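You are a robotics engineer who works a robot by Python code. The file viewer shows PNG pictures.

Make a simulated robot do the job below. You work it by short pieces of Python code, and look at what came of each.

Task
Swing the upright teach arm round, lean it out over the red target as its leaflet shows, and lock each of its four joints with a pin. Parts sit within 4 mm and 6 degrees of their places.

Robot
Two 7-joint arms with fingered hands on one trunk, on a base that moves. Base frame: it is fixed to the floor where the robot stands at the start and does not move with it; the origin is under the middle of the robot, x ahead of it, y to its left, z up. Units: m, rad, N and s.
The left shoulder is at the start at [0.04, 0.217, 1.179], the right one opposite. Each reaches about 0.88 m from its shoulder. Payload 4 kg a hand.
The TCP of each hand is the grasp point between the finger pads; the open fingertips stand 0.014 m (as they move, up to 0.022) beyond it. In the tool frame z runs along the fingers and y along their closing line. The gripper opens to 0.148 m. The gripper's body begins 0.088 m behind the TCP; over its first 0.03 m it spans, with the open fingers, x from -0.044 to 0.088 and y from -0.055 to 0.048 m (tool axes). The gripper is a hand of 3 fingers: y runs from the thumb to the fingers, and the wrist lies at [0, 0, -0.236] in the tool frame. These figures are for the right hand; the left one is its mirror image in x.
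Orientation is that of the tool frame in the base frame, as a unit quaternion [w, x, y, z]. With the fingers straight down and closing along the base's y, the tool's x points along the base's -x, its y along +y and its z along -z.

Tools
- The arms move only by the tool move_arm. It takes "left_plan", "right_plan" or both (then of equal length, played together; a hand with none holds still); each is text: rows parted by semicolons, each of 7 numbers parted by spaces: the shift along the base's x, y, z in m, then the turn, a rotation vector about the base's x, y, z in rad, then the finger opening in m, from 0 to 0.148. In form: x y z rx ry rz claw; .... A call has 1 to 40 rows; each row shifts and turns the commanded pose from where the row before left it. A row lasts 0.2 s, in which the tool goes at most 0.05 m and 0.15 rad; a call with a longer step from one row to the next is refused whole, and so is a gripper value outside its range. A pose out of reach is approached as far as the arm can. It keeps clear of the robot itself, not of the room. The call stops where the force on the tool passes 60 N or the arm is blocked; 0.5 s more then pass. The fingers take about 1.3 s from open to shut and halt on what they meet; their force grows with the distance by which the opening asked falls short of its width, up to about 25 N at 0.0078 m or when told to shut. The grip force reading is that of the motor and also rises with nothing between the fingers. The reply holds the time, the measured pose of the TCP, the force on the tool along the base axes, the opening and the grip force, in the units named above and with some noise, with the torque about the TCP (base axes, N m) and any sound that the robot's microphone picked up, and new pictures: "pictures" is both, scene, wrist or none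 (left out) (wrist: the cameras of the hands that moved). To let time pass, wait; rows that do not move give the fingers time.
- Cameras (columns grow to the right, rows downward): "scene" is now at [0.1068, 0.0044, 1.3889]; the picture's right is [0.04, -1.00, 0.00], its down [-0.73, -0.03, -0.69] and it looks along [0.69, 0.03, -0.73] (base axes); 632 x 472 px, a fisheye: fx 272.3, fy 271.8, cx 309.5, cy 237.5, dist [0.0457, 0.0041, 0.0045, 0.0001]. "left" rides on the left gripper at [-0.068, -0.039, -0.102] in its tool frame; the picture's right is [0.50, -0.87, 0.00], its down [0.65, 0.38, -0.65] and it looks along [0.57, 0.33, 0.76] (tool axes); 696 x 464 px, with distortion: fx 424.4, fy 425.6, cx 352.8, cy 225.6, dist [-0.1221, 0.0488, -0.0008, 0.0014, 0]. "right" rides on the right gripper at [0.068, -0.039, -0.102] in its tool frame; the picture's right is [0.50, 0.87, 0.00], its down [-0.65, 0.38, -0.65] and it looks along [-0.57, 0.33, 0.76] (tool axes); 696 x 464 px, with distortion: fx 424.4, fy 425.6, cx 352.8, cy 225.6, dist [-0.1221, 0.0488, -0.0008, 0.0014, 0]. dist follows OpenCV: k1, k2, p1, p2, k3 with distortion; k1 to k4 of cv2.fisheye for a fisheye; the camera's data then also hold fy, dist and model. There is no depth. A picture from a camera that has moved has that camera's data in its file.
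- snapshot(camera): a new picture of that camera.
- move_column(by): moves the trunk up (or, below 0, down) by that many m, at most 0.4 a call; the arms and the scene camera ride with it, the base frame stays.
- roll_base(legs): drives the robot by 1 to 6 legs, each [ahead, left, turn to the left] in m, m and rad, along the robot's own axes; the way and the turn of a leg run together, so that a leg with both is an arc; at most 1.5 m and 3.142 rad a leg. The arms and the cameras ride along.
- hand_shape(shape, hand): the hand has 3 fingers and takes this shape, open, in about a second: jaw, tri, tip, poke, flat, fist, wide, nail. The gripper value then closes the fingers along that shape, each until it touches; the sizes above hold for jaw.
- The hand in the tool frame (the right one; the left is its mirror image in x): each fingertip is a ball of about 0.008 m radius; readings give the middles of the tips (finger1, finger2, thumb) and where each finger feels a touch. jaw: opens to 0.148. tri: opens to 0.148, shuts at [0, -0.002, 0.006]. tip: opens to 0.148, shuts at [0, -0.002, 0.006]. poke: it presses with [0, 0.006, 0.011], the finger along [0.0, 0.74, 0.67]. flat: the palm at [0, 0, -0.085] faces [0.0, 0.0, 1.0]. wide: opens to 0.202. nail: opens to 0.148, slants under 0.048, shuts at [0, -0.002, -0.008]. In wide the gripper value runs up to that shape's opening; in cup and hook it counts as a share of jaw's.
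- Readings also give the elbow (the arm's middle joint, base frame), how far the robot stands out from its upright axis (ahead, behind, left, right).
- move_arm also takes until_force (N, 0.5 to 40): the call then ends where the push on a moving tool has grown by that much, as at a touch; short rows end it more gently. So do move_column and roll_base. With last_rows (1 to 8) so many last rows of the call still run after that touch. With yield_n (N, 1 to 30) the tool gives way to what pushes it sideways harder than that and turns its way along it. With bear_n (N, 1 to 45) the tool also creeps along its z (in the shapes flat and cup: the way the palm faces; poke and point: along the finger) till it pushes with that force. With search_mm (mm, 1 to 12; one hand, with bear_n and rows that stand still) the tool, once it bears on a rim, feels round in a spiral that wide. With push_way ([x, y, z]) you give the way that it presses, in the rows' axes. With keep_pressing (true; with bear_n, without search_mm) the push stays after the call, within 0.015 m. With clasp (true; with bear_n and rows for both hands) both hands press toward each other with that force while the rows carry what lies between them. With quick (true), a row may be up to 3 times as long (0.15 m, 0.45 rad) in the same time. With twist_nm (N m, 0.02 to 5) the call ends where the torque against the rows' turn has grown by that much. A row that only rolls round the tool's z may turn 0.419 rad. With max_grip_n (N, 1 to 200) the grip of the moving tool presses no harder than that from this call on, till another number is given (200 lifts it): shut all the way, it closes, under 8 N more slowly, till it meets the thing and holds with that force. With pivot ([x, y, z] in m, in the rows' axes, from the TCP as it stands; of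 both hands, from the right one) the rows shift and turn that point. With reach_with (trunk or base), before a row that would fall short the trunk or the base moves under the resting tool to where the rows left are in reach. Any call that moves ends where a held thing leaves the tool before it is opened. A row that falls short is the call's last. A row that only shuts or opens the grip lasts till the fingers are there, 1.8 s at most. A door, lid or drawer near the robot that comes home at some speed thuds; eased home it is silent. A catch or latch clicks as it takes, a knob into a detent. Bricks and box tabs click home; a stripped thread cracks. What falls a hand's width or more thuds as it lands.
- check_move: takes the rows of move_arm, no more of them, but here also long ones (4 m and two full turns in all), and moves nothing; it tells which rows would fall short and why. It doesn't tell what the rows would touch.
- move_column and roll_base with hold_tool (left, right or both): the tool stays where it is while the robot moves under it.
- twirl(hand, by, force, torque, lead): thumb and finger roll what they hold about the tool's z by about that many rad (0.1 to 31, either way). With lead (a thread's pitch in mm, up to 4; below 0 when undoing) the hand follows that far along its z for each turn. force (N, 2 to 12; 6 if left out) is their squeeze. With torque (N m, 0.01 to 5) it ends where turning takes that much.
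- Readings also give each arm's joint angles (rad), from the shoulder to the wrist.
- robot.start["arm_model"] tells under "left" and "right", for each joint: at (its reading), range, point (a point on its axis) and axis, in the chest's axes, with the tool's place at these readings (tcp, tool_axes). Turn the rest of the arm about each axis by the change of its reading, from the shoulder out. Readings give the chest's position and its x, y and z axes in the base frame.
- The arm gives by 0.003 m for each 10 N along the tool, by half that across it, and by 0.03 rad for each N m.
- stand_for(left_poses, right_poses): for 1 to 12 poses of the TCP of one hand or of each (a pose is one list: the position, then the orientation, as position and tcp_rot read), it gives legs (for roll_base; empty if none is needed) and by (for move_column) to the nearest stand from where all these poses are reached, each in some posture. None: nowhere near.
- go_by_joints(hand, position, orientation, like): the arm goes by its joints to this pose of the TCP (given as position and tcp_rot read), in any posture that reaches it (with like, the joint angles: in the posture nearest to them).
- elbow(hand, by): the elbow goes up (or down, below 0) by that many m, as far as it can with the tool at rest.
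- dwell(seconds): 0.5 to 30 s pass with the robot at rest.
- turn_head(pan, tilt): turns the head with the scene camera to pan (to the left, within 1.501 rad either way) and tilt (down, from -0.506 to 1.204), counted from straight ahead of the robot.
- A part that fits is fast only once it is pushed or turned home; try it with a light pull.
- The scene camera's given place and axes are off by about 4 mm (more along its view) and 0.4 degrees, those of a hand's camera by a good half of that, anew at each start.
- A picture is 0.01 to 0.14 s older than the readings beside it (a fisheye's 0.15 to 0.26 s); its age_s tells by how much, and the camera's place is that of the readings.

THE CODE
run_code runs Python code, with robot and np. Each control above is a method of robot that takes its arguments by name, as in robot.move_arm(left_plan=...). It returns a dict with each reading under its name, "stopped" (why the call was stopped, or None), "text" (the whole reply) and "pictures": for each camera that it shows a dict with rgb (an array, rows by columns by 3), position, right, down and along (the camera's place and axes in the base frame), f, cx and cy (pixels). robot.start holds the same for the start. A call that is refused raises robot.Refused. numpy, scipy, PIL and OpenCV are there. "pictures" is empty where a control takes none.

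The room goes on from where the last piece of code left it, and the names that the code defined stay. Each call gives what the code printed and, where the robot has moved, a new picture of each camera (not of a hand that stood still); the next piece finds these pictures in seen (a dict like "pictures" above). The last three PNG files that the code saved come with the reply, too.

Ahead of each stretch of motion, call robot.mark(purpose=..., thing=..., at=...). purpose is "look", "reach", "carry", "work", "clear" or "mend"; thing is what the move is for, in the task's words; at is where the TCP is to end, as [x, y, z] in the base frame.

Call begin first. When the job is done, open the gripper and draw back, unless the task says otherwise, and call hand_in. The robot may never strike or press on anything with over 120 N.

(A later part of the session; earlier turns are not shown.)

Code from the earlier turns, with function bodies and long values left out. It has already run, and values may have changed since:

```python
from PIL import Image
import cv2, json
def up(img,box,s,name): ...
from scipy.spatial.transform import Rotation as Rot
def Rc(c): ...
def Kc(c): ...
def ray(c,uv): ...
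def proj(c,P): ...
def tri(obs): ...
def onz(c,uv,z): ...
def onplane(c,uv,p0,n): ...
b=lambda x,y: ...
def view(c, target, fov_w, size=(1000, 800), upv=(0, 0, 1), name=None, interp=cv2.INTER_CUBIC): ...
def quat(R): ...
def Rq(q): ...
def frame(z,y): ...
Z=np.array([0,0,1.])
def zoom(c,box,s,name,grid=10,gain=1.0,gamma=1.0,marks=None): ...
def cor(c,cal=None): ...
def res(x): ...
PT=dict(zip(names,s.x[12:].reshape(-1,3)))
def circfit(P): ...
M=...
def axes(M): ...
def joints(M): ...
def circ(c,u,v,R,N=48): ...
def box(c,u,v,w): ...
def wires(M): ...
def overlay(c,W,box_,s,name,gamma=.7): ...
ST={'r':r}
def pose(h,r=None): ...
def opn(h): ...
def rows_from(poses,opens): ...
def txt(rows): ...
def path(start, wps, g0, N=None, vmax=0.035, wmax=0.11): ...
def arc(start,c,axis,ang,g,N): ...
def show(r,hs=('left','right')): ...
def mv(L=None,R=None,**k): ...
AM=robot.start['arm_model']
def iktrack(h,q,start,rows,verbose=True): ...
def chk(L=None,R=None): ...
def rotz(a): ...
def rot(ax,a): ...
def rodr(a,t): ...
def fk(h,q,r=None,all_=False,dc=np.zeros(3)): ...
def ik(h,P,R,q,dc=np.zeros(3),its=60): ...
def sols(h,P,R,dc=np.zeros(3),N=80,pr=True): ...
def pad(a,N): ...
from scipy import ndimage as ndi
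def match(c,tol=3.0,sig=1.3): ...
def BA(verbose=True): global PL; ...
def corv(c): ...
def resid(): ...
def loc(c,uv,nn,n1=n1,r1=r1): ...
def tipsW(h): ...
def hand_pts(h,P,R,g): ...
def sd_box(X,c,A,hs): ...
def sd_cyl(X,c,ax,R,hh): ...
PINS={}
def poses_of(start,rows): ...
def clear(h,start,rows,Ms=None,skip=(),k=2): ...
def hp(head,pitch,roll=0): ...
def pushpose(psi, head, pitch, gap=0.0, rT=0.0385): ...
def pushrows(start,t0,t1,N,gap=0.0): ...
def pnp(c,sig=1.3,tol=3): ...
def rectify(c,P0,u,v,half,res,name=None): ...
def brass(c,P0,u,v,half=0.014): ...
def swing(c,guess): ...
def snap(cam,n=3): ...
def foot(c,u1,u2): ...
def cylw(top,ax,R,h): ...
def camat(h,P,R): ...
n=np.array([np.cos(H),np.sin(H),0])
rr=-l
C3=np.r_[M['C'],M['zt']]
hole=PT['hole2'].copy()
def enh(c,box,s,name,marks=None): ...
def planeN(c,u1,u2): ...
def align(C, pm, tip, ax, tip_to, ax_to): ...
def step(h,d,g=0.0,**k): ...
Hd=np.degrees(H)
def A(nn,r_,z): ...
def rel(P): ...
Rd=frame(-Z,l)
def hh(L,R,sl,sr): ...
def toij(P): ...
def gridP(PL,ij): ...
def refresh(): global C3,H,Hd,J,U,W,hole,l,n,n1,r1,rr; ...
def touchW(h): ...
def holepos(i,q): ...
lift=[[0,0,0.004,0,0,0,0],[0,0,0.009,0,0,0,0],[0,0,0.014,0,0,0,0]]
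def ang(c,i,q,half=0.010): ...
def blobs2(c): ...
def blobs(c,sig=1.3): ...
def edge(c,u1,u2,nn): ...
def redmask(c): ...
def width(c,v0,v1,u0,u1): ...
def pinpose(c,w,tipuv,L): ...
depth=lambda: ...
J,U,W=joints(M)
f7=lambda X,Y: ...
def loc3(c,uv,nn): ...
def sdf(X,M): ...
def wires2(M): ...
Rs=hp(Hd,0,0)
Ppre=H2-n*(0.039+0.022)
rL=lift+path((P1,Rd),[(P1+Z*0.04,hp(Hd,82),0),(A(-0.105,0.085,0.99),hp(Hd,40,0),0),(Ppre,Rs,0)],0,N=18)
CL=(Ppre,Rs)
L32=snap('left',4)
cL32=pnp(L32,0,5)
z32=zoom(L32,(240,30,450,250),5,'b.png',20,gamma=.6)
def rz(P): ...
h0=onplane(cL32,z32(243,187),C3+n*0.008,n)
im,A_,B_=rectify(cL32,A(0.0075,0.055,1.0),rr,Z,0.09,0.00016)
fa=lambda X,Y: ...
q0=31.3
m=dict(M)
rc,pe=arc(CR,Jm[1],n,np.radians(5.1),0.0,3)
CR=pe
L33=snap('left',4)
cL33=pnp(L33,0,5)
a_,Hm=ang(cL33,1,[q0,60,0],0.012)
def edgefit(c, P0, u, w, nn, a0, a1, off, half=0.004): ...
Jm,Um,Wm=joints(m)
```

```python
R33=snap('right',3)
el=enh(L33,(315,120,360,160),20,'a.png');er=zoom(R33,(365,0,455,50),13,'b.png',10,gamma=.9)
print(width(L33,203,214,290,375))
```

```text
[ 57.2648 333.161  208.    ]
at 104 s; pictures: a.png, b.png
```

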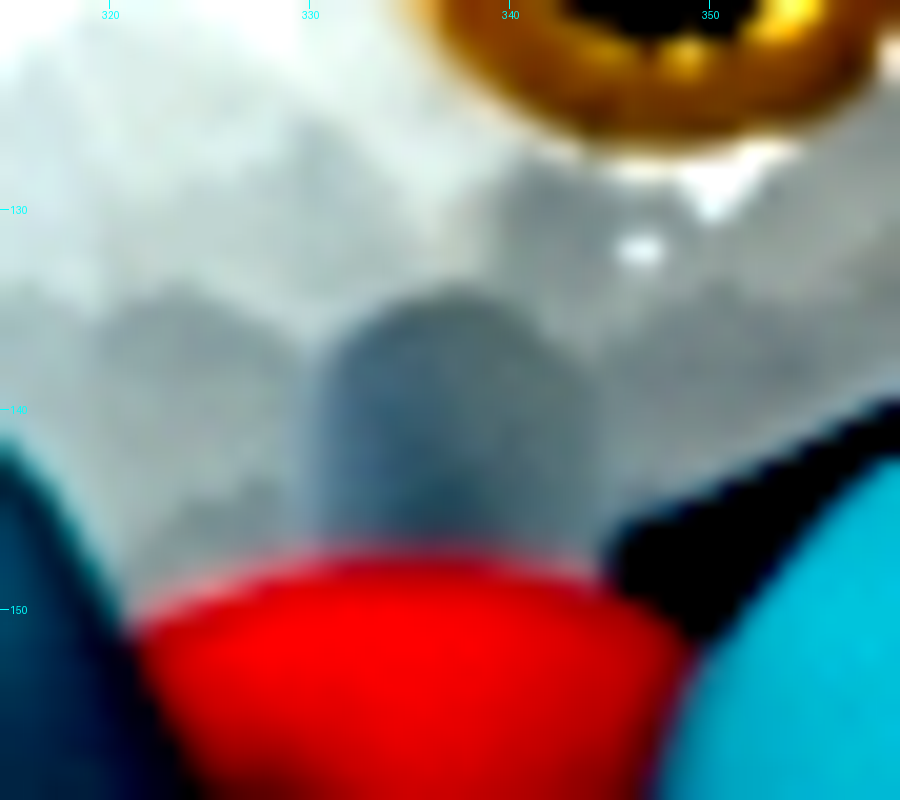

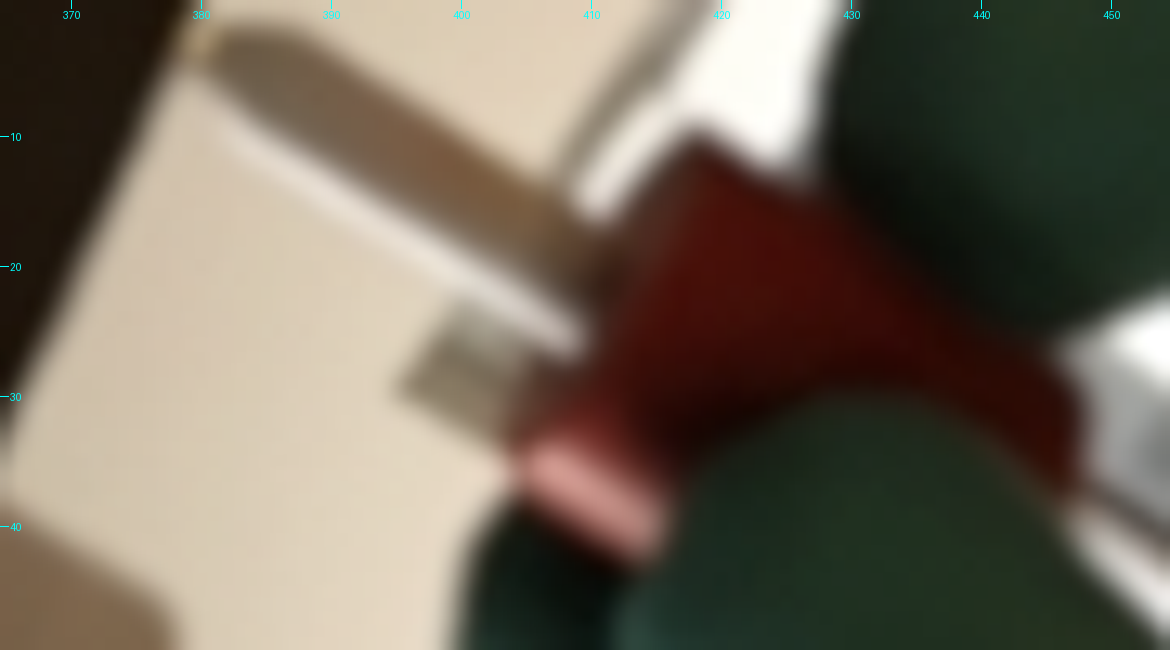

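```python
cR33=cor(R33)
tp,e=tri([(cL33,(337.3,141.7)),(cR33,(385,6.3))]);print('two views',(tp-Hm)@np.c_[n,rr,Z],e)
for w in(57.3,58.4):
    top,tip,ax=pinpose(cL33,(w,333.2,208.3),(337.3,141.7),0.039);print(w,(tip-Hm)@np.c_[n,rr,Z],ax@np.c_[n,rr,Z])
ax2=np.cross(planeN(cL33,(337.3,141.7),(333.2,208.3)),planeN(cR33,(385,6.3),(410.6,22.2)));ax2/=np.linalg.norm(ax2);ax2*=np.sign(ax2@n);print(ax2@np.c_[n,rr,Z])
print('tool z',pose('left')[1][:,2]@np.c_[n,rr,Z])
overlay(cR33,wires2(m),(200,0,480,250),3.5,'a.png',gamma=.5)
```

```text
two views [-0.0218 -0.0035  0.0015] [array([0.2, 0.7]), array([-0.4,  0.3])]
57.3 [-0.0231 -0.003   0.0024] [1.     0.0034 0.0022]
58.4 [-0.025  -0.0023  0.0033] [ 1.     -0.0028 -0.007 ]
[0.9999 0.0094 0.0111]
tool z [ 0.9999 -0.0061 -0.0112]
at 104 s; pictures: a.png
```

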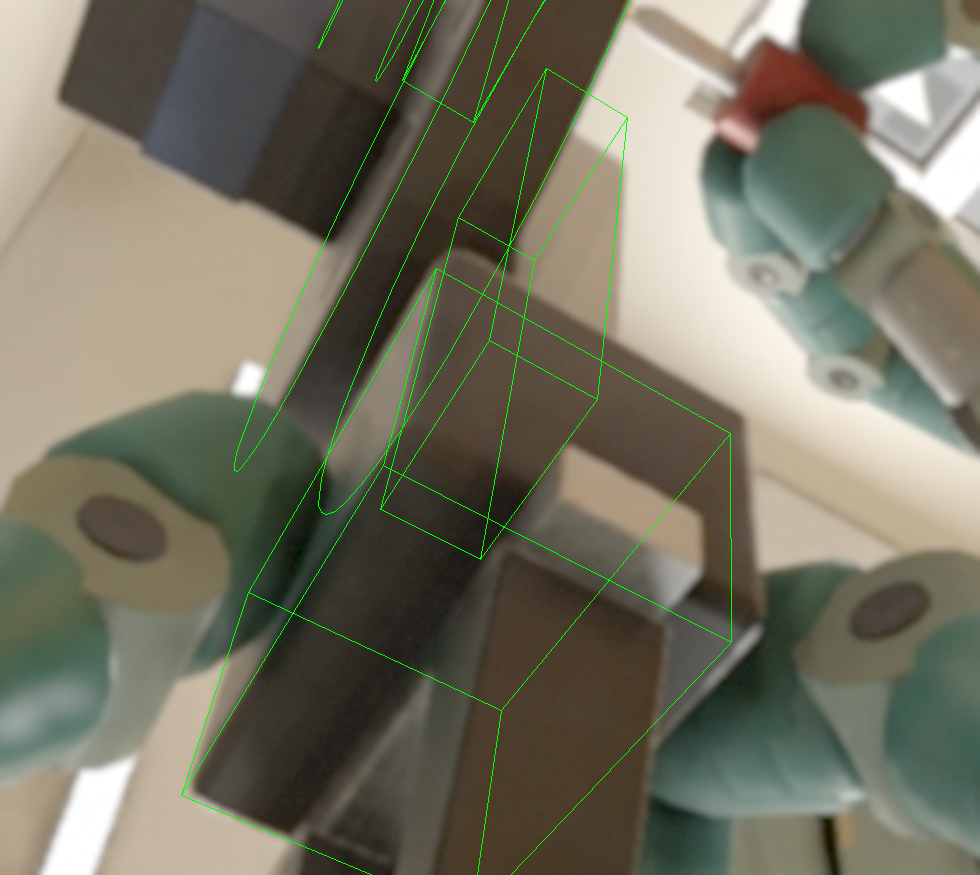

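```python
d=0.016*n+0.0032*rr-0.0023*Z
a=path(CL,[(CL[0]+d,CL[1],0)],0,N=3);rc,pe=arc(CR,Jm[1],n,np.radians(0.7),0.0,3)
print(chk(L=a+[list(n*0.01)+[0,0,0,0]]*3,R=pad(rc,6)))
robot.mark(purpose="work",thing="pin (into the elbow)",at=list(map(float,CL[0]+d+n*0.023)))
r=mv(L=a+[[0]*7],R=rc+[[0]*7]);CL=(CL[0]+d,CL[1]);CR=pe
L34=snap('left',4);cL34=pnp(L34,0,5)
print('link2',edgefit(cL34,Jm[1],Um[1],Wm[1],-0.006,0.025,0.07,0.013),edgefit(cL34,Jm[1],Um[1],Wm[1],-0.006,0.0,0.07,-0.013),'link1',edgefit(cL34,Jm[0],Um[0],Wm[0],0.007,0.03,0.08,-0.013))
z34=zoom(L34,(290,100,390,240),8,'b.png',10,gamma=.7,marks=[proj(cL34,Hm)]);print(width(L34,203,214,290,375))
```

```text
every row is in reach
t 106.5 stopped None
left p [0.7605, 0.1305, 1.0305] q [0.705, 0.037, 0.707, -0.037] F [0.1, 0.2, 0.4] T [-0.03, 0.0, 0.02] open 0.0117 grip 17.7
   tips [[-0.0116, 0.0068, 0.0053], [0.0133, 0.0082, 0.0062], [-0.0001, -0.011, 0.0049]] j [1.93, -0.278, -2.553, 2.272, 1.792, -2.866, -0.527] elb [0.6334, 0.2278, 1.2769]
right p [0.7715, -0.0382, 1.0236] q [0.576, -0.424, 0.476, 0.511] F [0.6, 0.0, -0.8] T [-0.01, 0.06, -0.12] open 0.0347 grip 24.7
   tips [[0.006, 0.012, 0.0002], [-0.0063, 0.0115, -0.0003], [-0.0002, -0.0282, 0.0065]] j [0.777, 0.691, -0.716, 1.26, -0.902, 1.52, -0.452] elb [0.4627, -0.2907, 0.9868]
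  > left_touch: [[-0.007, 0.0065, 0.0047], [0.0088, 0.0057, 0.007], [0.0012, -0.0064, 0.0049]]
  > right_touch: [[0.0051, 0.008, 0.0006], [-0.0039, 0.0083, 0.0008], [0.0002, -0.0233, 0.0061]]
  > left joints allow a turn about the tool's z of: [2.443, -3.491]
  > right joints allow a turn about the tool's z of: [4.363, -2.618]
  > chest position: [0.2584, 0.1687, 1.18]
match 37 36 off [ 1.6013 -0.8428]
dv [-1.11  0.48 -0.69 -0.31 -1.24 -0.34] rms 0.08
link2 (np.float64(95.17710201075056), np.float64(0.011128215737930242), np.float64(0.000318810257168713)) (np.float64(92.33059989918526), np.float64(-0.013395961279341896), np.float64(8.60736557307629e-05)) link1 (np.float64(31.698497996965536), np.float64(-0.013172858616299502), np.float64(3.4825210373782325e-05))
[ 59.7379 332.3055 209.5   ]
at 106 s; pictures: scene, left, b.png
```

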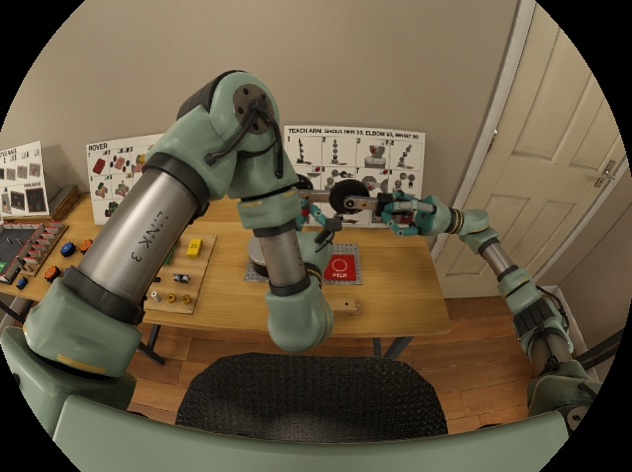

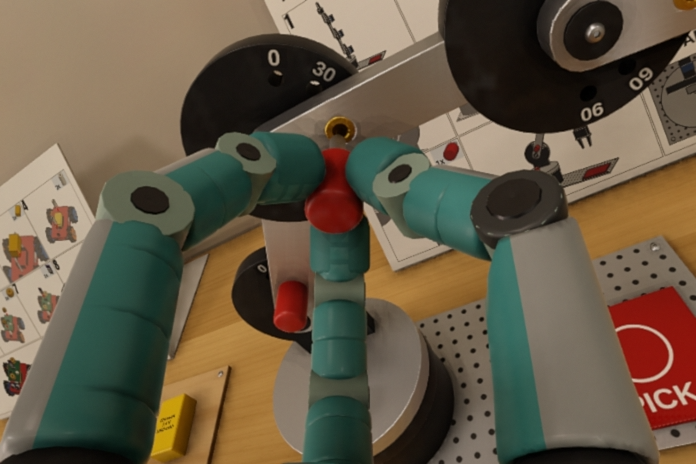

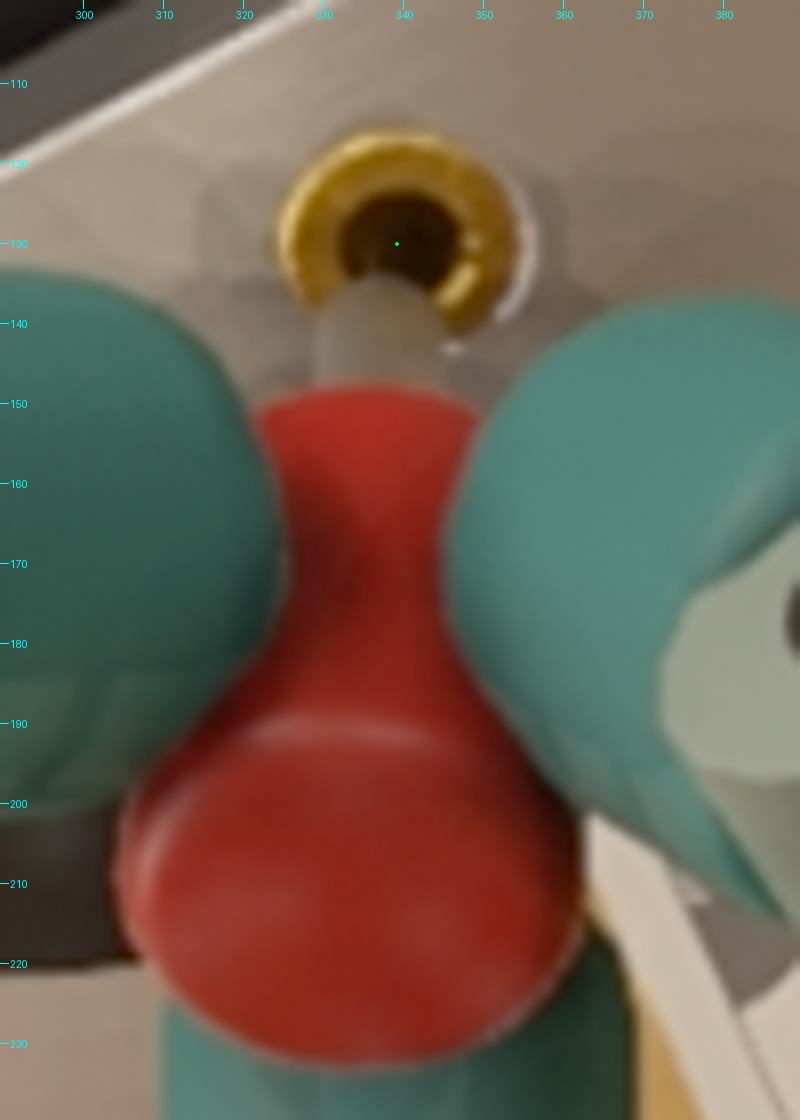

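```python
Hm=onplane(cL34,(339.6,129.9),C3-n*0.006,n)
top,tip,ax=pinpose(cL34,(57.2,333.2,208.5),(337.0,141.7),0.039);e=(tip-Hm)@np.c_[n,rr,Z];print(e,ax@np.c_[n,rr,Z])
d=-(e[1]*rr+e[2]*Z);assert np.linalg.norm(d)<0.003
n_tcp0=pose('left')[0]@n;gap0=-e[0]
tot=gap0+0.0175+0.0045
rows=[list(d+n*0.001)+[0,0,0,0]]+[list(n*(tot-0.001)/8)+[0,0,0,0]]*8+[[0]*7]*3
print(chk(L=rows))
r=mv(L=rows,until_force=15);print('depth',depth())
L35=snap('left',3);cL35=pnp(L35,0,5)
overlay(cL35,cylw(Hm-n*0.022,n,0.0087,0.022),(270,100,410,260),6,'b.png')
```

```text
[-0.0083 -0.0009  0.    ] [0.9999 0.0107 0.0133]
every row is in reach
t 109.5 stopped None
left p [0.786, 0.1276, 1.0309] q [0.704, 0.038, 0.708, -0.038] F [-12.2, 1.4, 1.5] T [0.04, 0.0, 0.07] open 0.0128 grip 24.6
   tips [[-0.0108, 0.0066, 0.0053], [0.0129, 0.0083, 0.005], [-0.0001, -0.011, 0.0049]] j [1.852, -0.113, -2.454, 2.197, 1.508, -2.761, -0.881] elb [0.6613, 0.2795, 1.256]
  > left_mean force: [-11.99, 1.29, 0.89]
  > left_touch: [[-0.0066, 0.0063, 0.0048], [0.0089, 0.0059, 0.0047], [0.0011, -0.0065, 0.0046]]
  > right_mean force: [3.79, 0.34, 0.01]
  > right_touch: [[0.0054, 0.0085, 0.0018], [-0.0043, 0.0075, 0.0014], [0.0001, -0.0246, 0.0062]]
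  > left joints allow a turn about the tool's z of: [2.094, -4.014]
  > chest position: [0.2562, 0.1679, 1.1786]
  > heard: snap
depth 0.017317276764111607
match 30 28 off [ 0.316  -0.2853]
dv [-0.58  0.09 -0.58  0.09  0.4   0.01] rms 0.09
at 109 s; pictures: scene, left, b.png
```

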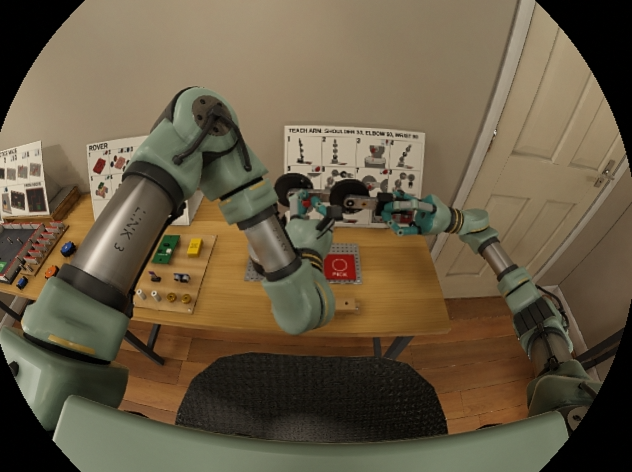

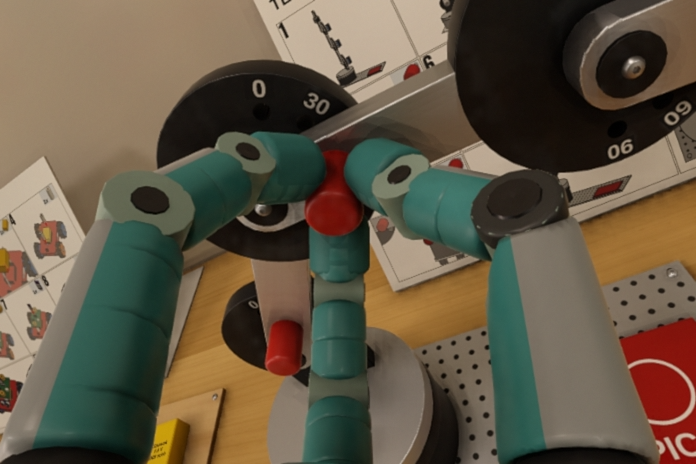

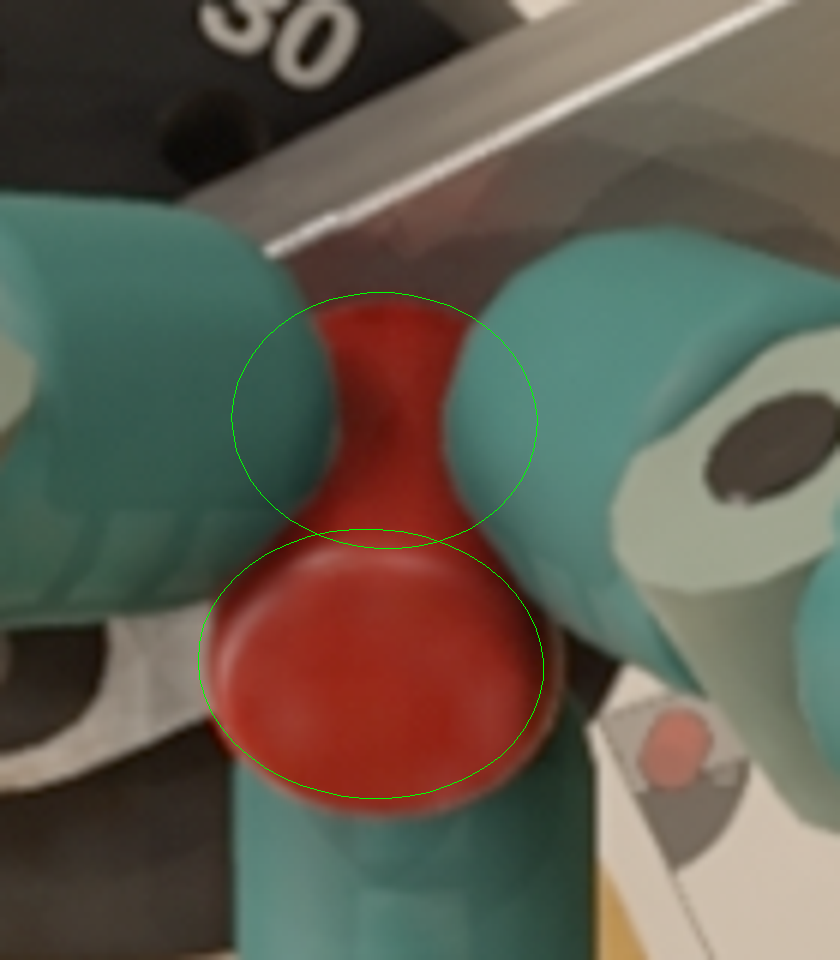

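```python
r=mv(L=[list(-n*0.0035)+[0,0,0,0]]*2+[[0]*7]*3);print('depth',depth(),np.array(r['left_mean force'])@n)
L36=snap('left',4);cL36=pnp(L36,0,5)
PINS['P2']=(Hm-n*0.011,n);M['q']=np.radians([31.4,60,0]);J,U,W=joints(M)
P1c=J[0]+U[0]*0.03+n*0.007
overlay(cL36,cylw(P1c-n*0.022,n,0.0087,0.022)+[circ(P1c,rr,Z,0.0002)],(240,295,330,390),10,'a.png')
overlay(cL36,wires2(M),(0,0,696,464),1.8,'b.png',gamma=.8)
```

```text
t 111.1 stopped None
left p [0.7851, 0.1272, 1.0312] q [0.706, 0.037, 0.706, -0.038] F [4.9, -2.6, 0.4] T [-0.03, -0.01, 0.01] open 0.0124 grip 25.0
   tips [[-0.0118, 0.0067, 0.0046], [0.0129, 0.0083, 0.005], [-0.0001, -0.011, 0.0049]] j [1.868, -0.14, -2.475, 2.208, 1.562, -2.787, -0.81] elb [0.6594, 0.2707, 1.2617]
  > left_mean force: [4.4, -2.33, 1.0]
  > left_touch: [[-0.0062, 0.0064, 0.0048], [0.009, 0.0064, 0.0054], [0.0002, -0.0068, 0.0045]]
  > right_mean force: [-0.59, 1.03, 0.12]
  > right_touch: [[0.0051, 0.0085, 0.002], [-0.0042, 0.0082, 0.0024], [-0.0003, -0.0232, 0.0062]]
  > left joints allow a turn about the tool's z of: [2.094, -3.84]
  > chest position: [0.259, 0.1686, 1.1781]
depth 0.016464946023482536 4.622936219719976
match 31 29 off [0.3819 0.6698]
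dv [-0.59 -0.47 -1.05  0.33 -0.73 -1.87] rms 0.11
at 111 s; pictures: scene, left, a.png, b.png
```

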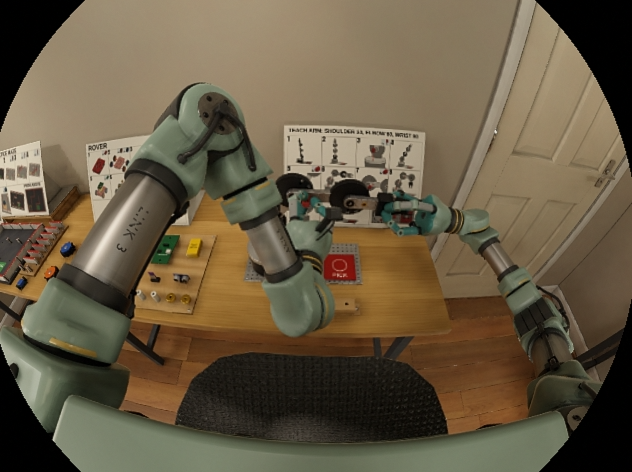

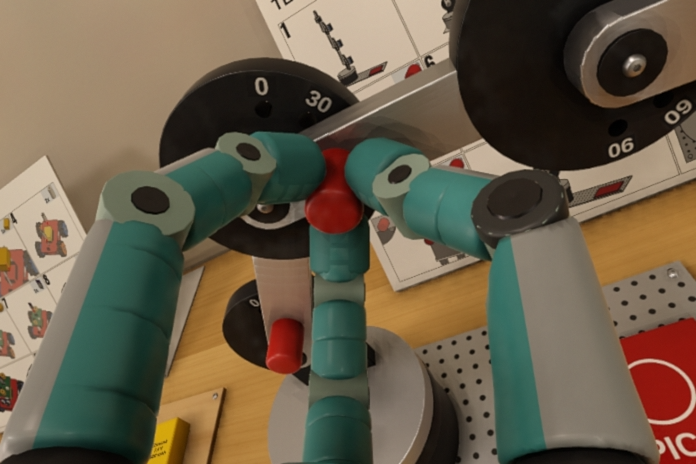

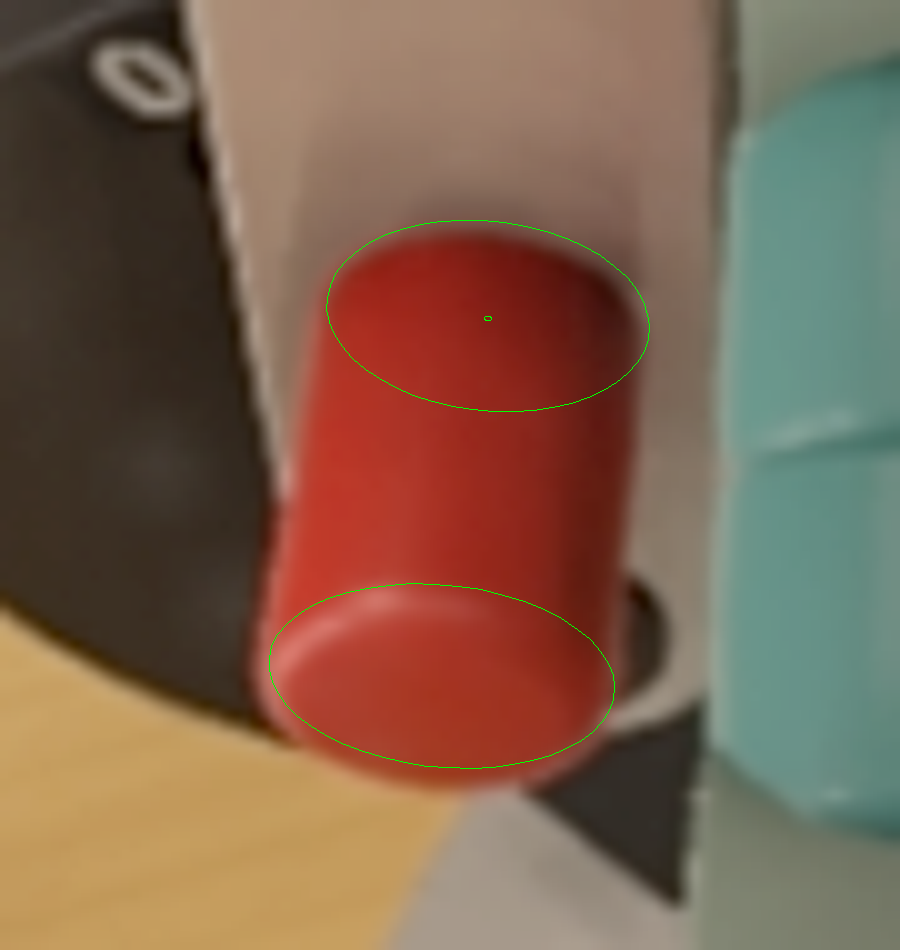

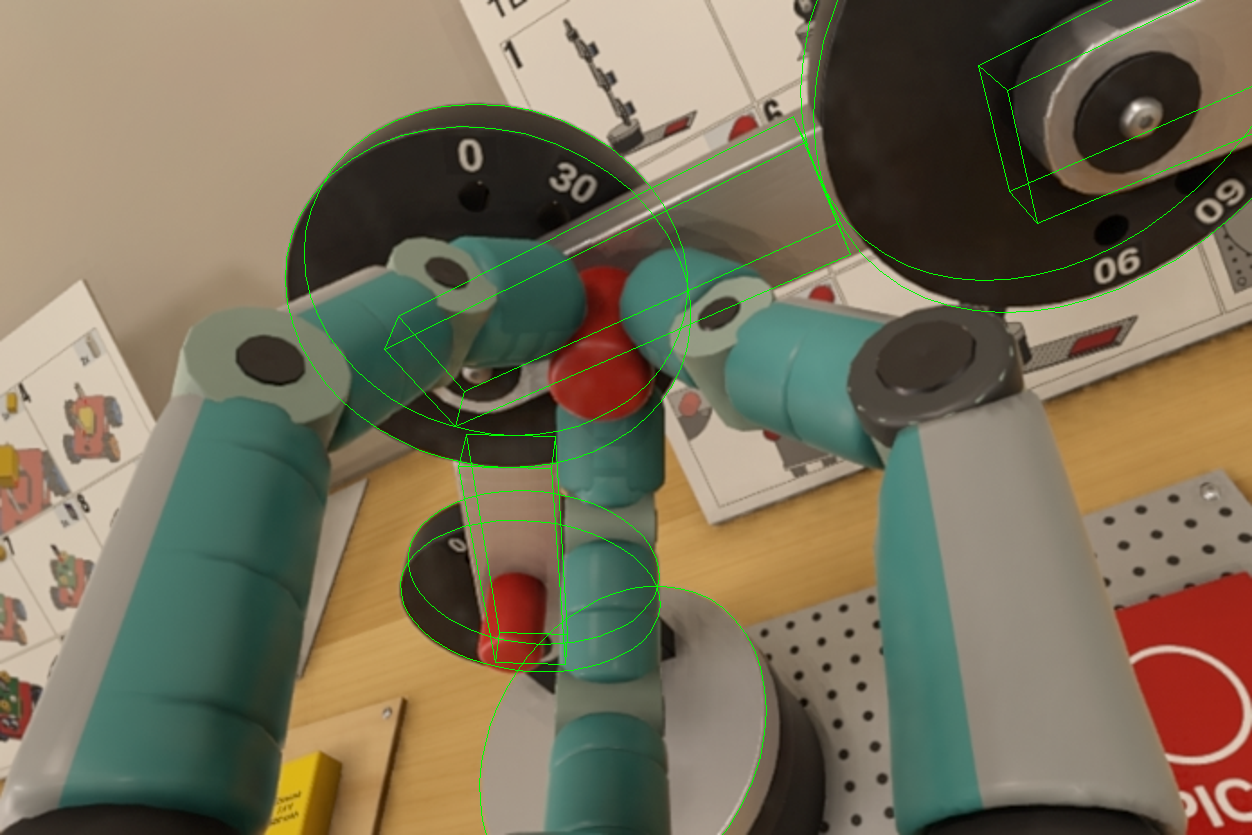

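```python
cs=snap('scene',2);cl=snap('left',2);cr=snap('right',2)
Image.fromarray(cs['rgb']).resize((1264,944),Image.BICUBIC).save('s.png');Image.fromarray(cl['rgb']).save('l.png');Image.fromarray(cr['rgb']).save('r.png')
print(ST['r']['text'])
```

```text
time_s: 111.1
left_position: [0.7851, 0.1272, 1.0312]
left_tcp_rot: [0.706, 0.037, 0.706, -0.038]
left_wrist_force: [4.9, -2.6, 0.4]
left_mean force: [4.4, -2.33, 1.0]
left_wrist_torque: [-0.03, -0.01, 0.01]
left_opening: 0.0124
left_gripper_force: 25.0
left_shape: jaw
left_fingertips: [[-0.0118, 0.0067, 0.0046], [0.0129, 0.0083, 0.005], [-0.0001, -0.011, 0.0049]]
left_touch: [[-0.0062, 0.0064, 0.0048], [0.009, 0.0064, 0.0054], [0.0002, -0.0068, 0.0045]]
left_joint angles: [1.868, -0.14, -2.475, 2.208, 1.562, -2.787, -0.81]
left_elbow: [0.6594, 0.2707, 1.2617]
right_position: [0.7716, -0.0383, 1.0237]
right_tcp_rot: [0.575, -0.425, 0.476, 0.512]
right_wrist_force: [-0.4, 0.4, -0.7]
right_mean force: [-0.59, 1.03, 0.12]
right_wrist_torque: [0.01, 0.03, -0.11]
right_opening: 0.0346
right_gripper_force: 25.1
right_shape: jaw
right_fingertips: [[0.006, 0.012, 0.0002], [-0.0063, 0.0115, -0.0003], [-0.0002, -0.0287, 0.0063]]
right_touch: [[0.0051, 0.0085, 0.002], [-0.0042, 0.0082, 0.0024], [-0.0003, -0.0232, 0.0062]]
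right_joint angles: [0.777, 0.693, -0.714, 1.265, -0.902, 1.517, -0.449]
right_elbow: [0.4589, -0.2929, 0.9919]
left joints allow a turn about the tool's z of: [2.094, -3.84]
trunk travel left (down, up): [-0.35, 0.156]
robot x, y, heading: [0.2501, 0.1676, -0.119]
stands out: [0.61, 0.276, 0.277, 0.515]
chest position: [0.259, 0.1686, 1.1781]
chest axes: [[0.9931, -0.117, -0.0054], [0.117, 0.9931, 0.0019], [0.0052, -0.0025, 1.0]]
head pan, tilt: [0.04, 0.81]
at 111 s; pictures: s.png, l.png, r.png
```

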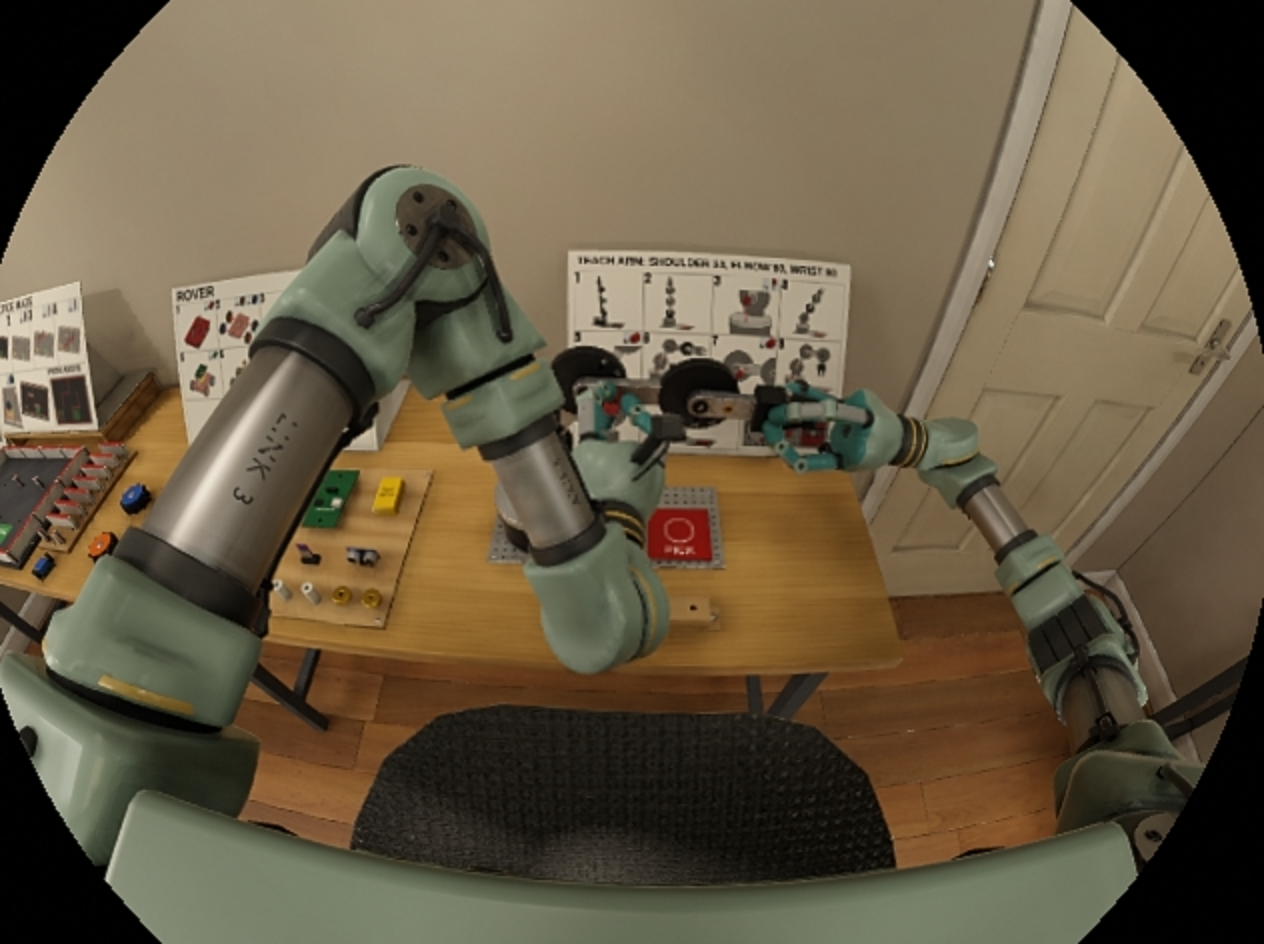

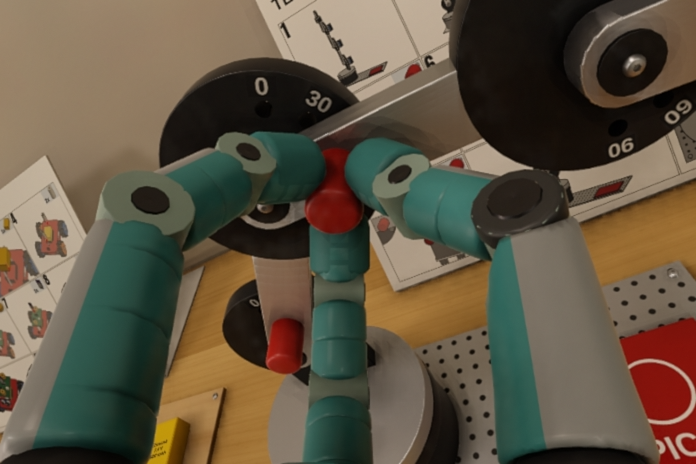

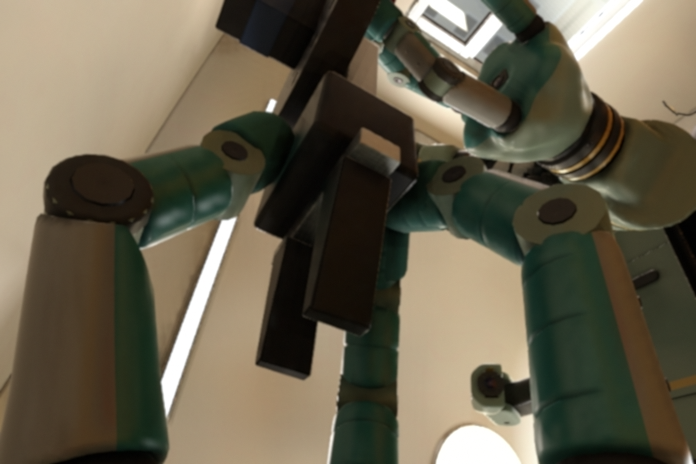

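```python
print('lift',lift)
print(np.round(np.array(AM['left']['range']),2).T)
J,U,W=joints(M);print([np.round(rel(j),4) for j in J]);print(rel(pose('right')[0]),rel(pose('left')[0]))
print([np.round(rel(t),4) for t in touchW('right')])
```

```text
lift [[0, 0, 0.004, 0, 0, 0, 0], [0, 0, 0.009, 0, 0, 0, 0], [0, 0, 0.014, 0, 0, 0, 0]]
[[-1.15 -0.4  -2.57  0.03 -2.86 -2.86 -3.  ]
 [ 2.97  2.57  2.57  2.51  2.86  2.86  3.  ]]
[array([0.    , 0.    , 0.9266]), array([0.    , 0.0648, 1.0327]), array([0.    , 0.1837, 1.0298])]
[-0.0224  0.2622  1.0237] [-0.0266  0.0962  1.0312]
[array([-0.0309,  0.2593,  1.019 ]), array([-0.0306,  0.2606,  1.0283]), array([0.0008, 0.2564, 1.0252])]
at 111 s; pictures: none, as the robot has not moved
```

```python
RL=hp(Hd,0,0);sl=pose('left');sr=pose('right')
pin=PT['pin1'].copy();pre=pin+Z*0.03
Hh,Mf=holepos(2,[31.4,60,90]);ins=Hh-n*0.061
print('Rd',np.round(Rd,2).tolist())
print('pick');_=sols('left',pre,Rd,N=120)
print('ins');_=sols('left',ins,RL,N=120)
print('ins end');_=sols('left',Hh-n*0.008,RL,N=120)
L=path(sl,[(sl[0]-n*0.035,RL,0.036),(A(-0.115,0.07,0.975),hp(Hd,40),0.036),(pre+Z*0.025,hp(Hd,82),0.036),(pre,Rd,0.036)],0.036)
print(len(L),chk(L=L));clear('left',sl,L)
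qs=iktrack('left',ST['r']['left_joint angles'],sl,L)
```

```text
Rd [[-0.99, 0.11, -0.0], [0.11, 0.99, -0.0], [0.0, 0.0, -1.0]]
pick
   [ 0.97  0.31 -0.98  1.98  2.67 -3.11 -1.78] [0.63 0.43 0.99] -0.25
   [ 1.17  0.41 -1.26  1.98  2.14 -2.33 -2.36] [0.65 0.46 1.05] 0.53
   [ 1.44  0.44 -1.61  1.98  2.01 -1.86 -2.56] [0.67 0.47 1.13] 0.44
   [ 0.97  0.31 -0.98  1.98  2.72  3.12 -1.73] [0.63 0.43 0.99] -0.25
   [ 1.19  0.41 -1.28  1.98 -2.69  2.3  -0.92] [0.66 0.46 1.06] 0.17
   [ 1.39  0.44 -1.54  1.98 -2.37  1.94 -0.65] [0.67 0.47 1.12] 0.49
   [ 1.63  0.41 -1.85  1.98 -2.09  1.56 -0.45] [0.68 0.46 1.19] 0.53
ins
   [ 0.12 -0.24 -0.9   2.04 -0.78 -1.28  2.63] [0.37 0.26 0.84] 0.16
   [ 0.7   0.01 -1.43  2.04 -0.1  -2.22 -2.8 ] [0.55 0.33 0.9 ] 0.21
   [ 0.97  0.01 -1.68  2.04  0.47 -2.7  -2.18] [0.61 0.32 0.97] 0.16
   [ 0.14 -0.23 -0.92  2.04  1.64  1.31 -1.22] [0.37 0.27 0.83] 0.17
   [ 0.67  0.01 -1.41  2.05  1.48  2.18 -1.23] [0.55 0.32 0.9 ] 0.41
   [ 0.96  0.02 -1.67  2.05  1.32  2.68 -1.33] [0.61 0.32 0.97] 0.18
ins end
   [ 0.23 -0.26 -0.8   1.92 -0.73 -1.21  2.63] [0.4  0.25 0.85] 0.14
   [ 0.73  0.02 -1.33  1.92 -0.15 -2.   -2.88] [0.56 0.33 0.91] 0.12
   [ 0.97  0.05 -1.58  1.92  0.23 -2.32 -2.45] [0.62 0.33 0.97] 0.45
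   [ 1.19  0.03 -1.8   1.92  0.65 -2.59 -1.99] [0.65 0.32 1.04] 0.27
   [ 1.4  -0.05 -2.03  1.92  1.11 -2.82 -1.49] [0.67 0.29 1.1 ] 0.04
   [ 0.28 -0.21 -0.86  1.92  1.74  1.3  -1.16] [0.42 0.27 0.85] 0.19
   [ 0.71  0.02 -1.31  1.92  1.68  1.96 -1.06] [0.56 0.33 0.91] 0.42
   [ 1.04  0.05 -1.65  1.92  1.66  2.41 -1.  ] [0.63 0.33 0.99] 0.45
   [ 1.34 -0.02 -1.96  1.92  1.71  2.77 -0.91] [0.66 0.3  1.08] 0.1
19 every row is in reach
1:P2 12,link2 27 | 2:P2 25,link2 43 | 3:P2 32,link2 51 | 4:P2 38,link2 58 | 5:P2 44,link2 64 | 6:P2 50,link2 69 | 7:P2 57,link2 74 | 8:P2 65,link2 79 | 9:P2 74,link2 86 | 10:P2 82,P1 85 | 11:pin1 80,P1 86 | 12:pin1 73,P0 86 | 13:pin1 66,P2 76 | 14:pin1 60,P2 64 | 15:P2 53,pin1 53 | 16:P2 43,pin1 46 | 17:P2 34,pin1 39 | 18:pin1 30,P2 30 | 19:pin1 22,P2 31
[ 1.91 -0.24 -2.53  2.24  1.7  -2.82 -0.64] [0.64 0.24 1.27] 
[ 1.96 -0.32 -2.57  2.29  1.78 -2.8  -0.53] [0.63 0.21 1.28] LIM
[ 1.95 -0.25 -2.48  2.34  1.76 -2.79 -0.62] [0.64 0.23 1.29] 
[ 1.92 -0.16 -2.38  2.39  1.74 -2.78 -0.74] [0.65 0.26 1.28] 
[ 1.87 -0.07 -2.28  2.42  1.71 -2.75 -0.89] [0.66 0.29 1.27] 
[ 1.8   0.03 -2.17  2.45  1.68 -2.71 -1.06] [0.67 0.32 1.25] 
[ 1.73  0.11 -2.06  2.46  1.65 -2.65 -1.23] [0.68 0.35 1.22] 
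[ 1.67  0.19 -1.95  2.46  1.64 -2.57 -1.41] [0.68 0.38 1.2 ] 
[ 1.61  0.25 -1.85  2.45  1.64 -2.48 -1.57] [0.69 0.4  1.19] 
[ 1.57  0.29 -1.76  2.44  1.66 -2.4  -1.71] [0.68 0.41 1.17] 
[ 1.54  0.34 -1.69  2.41  1.71 -2.32 -1.83] [0.68 0.43 1.16] 
[ 1.51  0.37 -1.63  2.38  1.76 -2.25 -1.94] [0.68 0.44 1.16] 
[ 1.48  0.4  -1.58  2.33  1.81 -2.19 -2.05] [0.68 0.45 1.15] 
[ 1.45  0.42 -1.54  2.28  1.86 -2.15 -2.14] [0.67 0.46 1.14] 
[ 1.43  0.44 -1.5   2.22  1.92 -2.12 -2.23] [0.67 0.46 1.13] 
[ 1.4   0.44 -1.48  2.16  1.96 -2.09 -2.3 ] [0.67 0.47 1.12] 
[ 1.37  0.44 -1.47  2.1   2.01 -2.07 -2.37] [0.67 0.47 1.11] 
[ 1.34  0.44 -1.46  2.04  2.03 -2.06 -2.43] [0.67 0.47 1.11] 
[ 1.32  0.44 -1.45  1.98  2.06 -2.06 -2.49] [0.67 0.47 1.1 ]
at 111 s; pictures: scene
```

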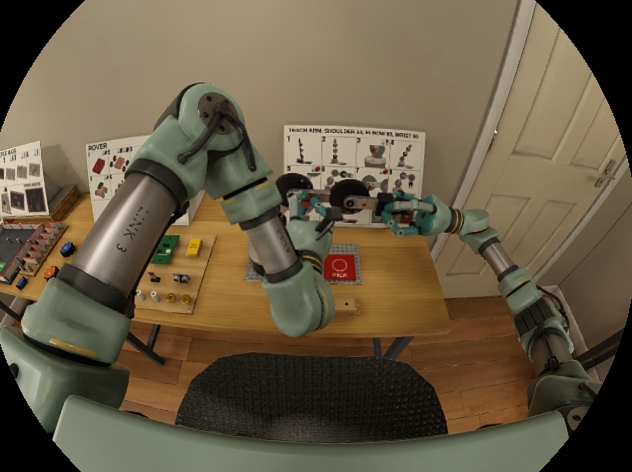

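```python
def coarse(start,wps,g):
    return rows_from([start]+wps,[g]*len(wps))
gr=np.r_[pin[:2],0.8485]
w1=[(sl[0]-n*0.035,RL),(A(-0.115,0.07,0.975),hp(Hd,40)),(pre+Z*0.025,hp(Hd,82)),(pre,Rd),(gr,Rd),(gr+Z*0.04,Rd)]
for name,w2 in {'a':[(A(-0.125,0.10,0.94),hp(Hd,55)),(A(-0.105,0.165,0.99),hp(Hd,12)),(ins-n*0.01,RL),(Hh-n*0.02,RL)],
                }.items():
    rows=coarse(sl,w1+w2,0.03)
    print(name,robot.check_move(left_plan=txt(rows))['text'][:700])
q=qs[-1]
L2=path((gr+Z*0.03,Rd),[(A(-0.125,0.10,0.94),hp(Hd,55),0),(A(-0.105,0.165,0.99),hp(Hd,12),0),(ins-n*0.01,RL,0)],0)
_=iktrack('left',q,(gr+Z*0.03,Rd),L2)
```

```text
a left hand would fall short: row 9 (row 9: joint 2, 6 at its end (1 is at the shoulder); short by 0.012 m and 0.122 rad; another posture of the arm reaches the last pose; with reach_with the robot looks for a place from which the rows are in reach)
left fingertips at the last pose, as now bent (base frame): [[0.766, 0.05, 1.012], [0.766, 0.051, 0.987], [0.765, 0.032, 1.0]]
[ 1.32  0.43 -1.46  2.02  2.01 -2.06 -2.44] [0.67 0.46 1.1 ] 
[ 1.34  0.41 -1.47  2.06  1.97 -2.07 -2.39] [0.67 0.46 1.1 ] 
[ 1.36  0.4  -1.49  2.11  1.92 -2.09 -2.32] [0.67 0.45 1.11] 
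[ 1.39  0.37 -1.51  2.16  1.87 -2.11 -2.23] [0.67 0.44 1.12] 
[ 1.42  0.34 -1.55  2.2   1.82 -2.15 -2.14] [0.68 0.43 1.13] 
[ 1.45  0.3  -1.6   2.24  1.77 -2.19 -2.04] [0.68 0.42 1.14] 
[ 1.49  0.26 -1.65  2.28  1.72 -2.25 -1.93] [0.68 0.4  1.15] 
[ 1.52  0.21 -1.72  2.3   1.69 -2.31 -1.8 ] [0.68 0.38 1.16] 
[ 1.57  0.14 -1.8   2.32  1.66 -2.38 -1.66] [0.68 0.36 1.17] 
[ 1.61  0.07 -1.89  2.32  1.66 -2.46 -1.51] [0.68 0.33 1.19] 
[ 1.66 -0.01 -1.98  2.32  1.67 -2.53 -1.35] [0.68 0.31 1.2 ] 
[ 1.72 -0.1  -2.08  2.3   1.69 -2.58 -1.19] [0.67 0.27 1.22] 
[ 1.77 -0.2  -2.17  2.27  1.73 -2.63 -1.04] [0.65 0.24 1.23] 
[ 1.82 -0.3  -2.26  2.24  1.77 -2.65 -0.91] [0.64 0.21 1.25] 
[ 1.86 -0.39 -2.33  2.19  1.8  -2.67 -0.8 ] [0.62 0.18 1.25] 
[ 1.88 -0.46 -2.4   2.15  1.83 -2.68 -0.73] [0.61 0.16 1.26] LIM
[ 1.89 -0.52 -2.45  2.11  1.85 -2.68 -0.67] [0.59 0.15 1.25] LIM
[ 1.9  -0.57 -2.5   2.07  1.87 -2.68 -0.64] [0.58 0.13 1.25] LIM
at 111 s; pictures: scene
```

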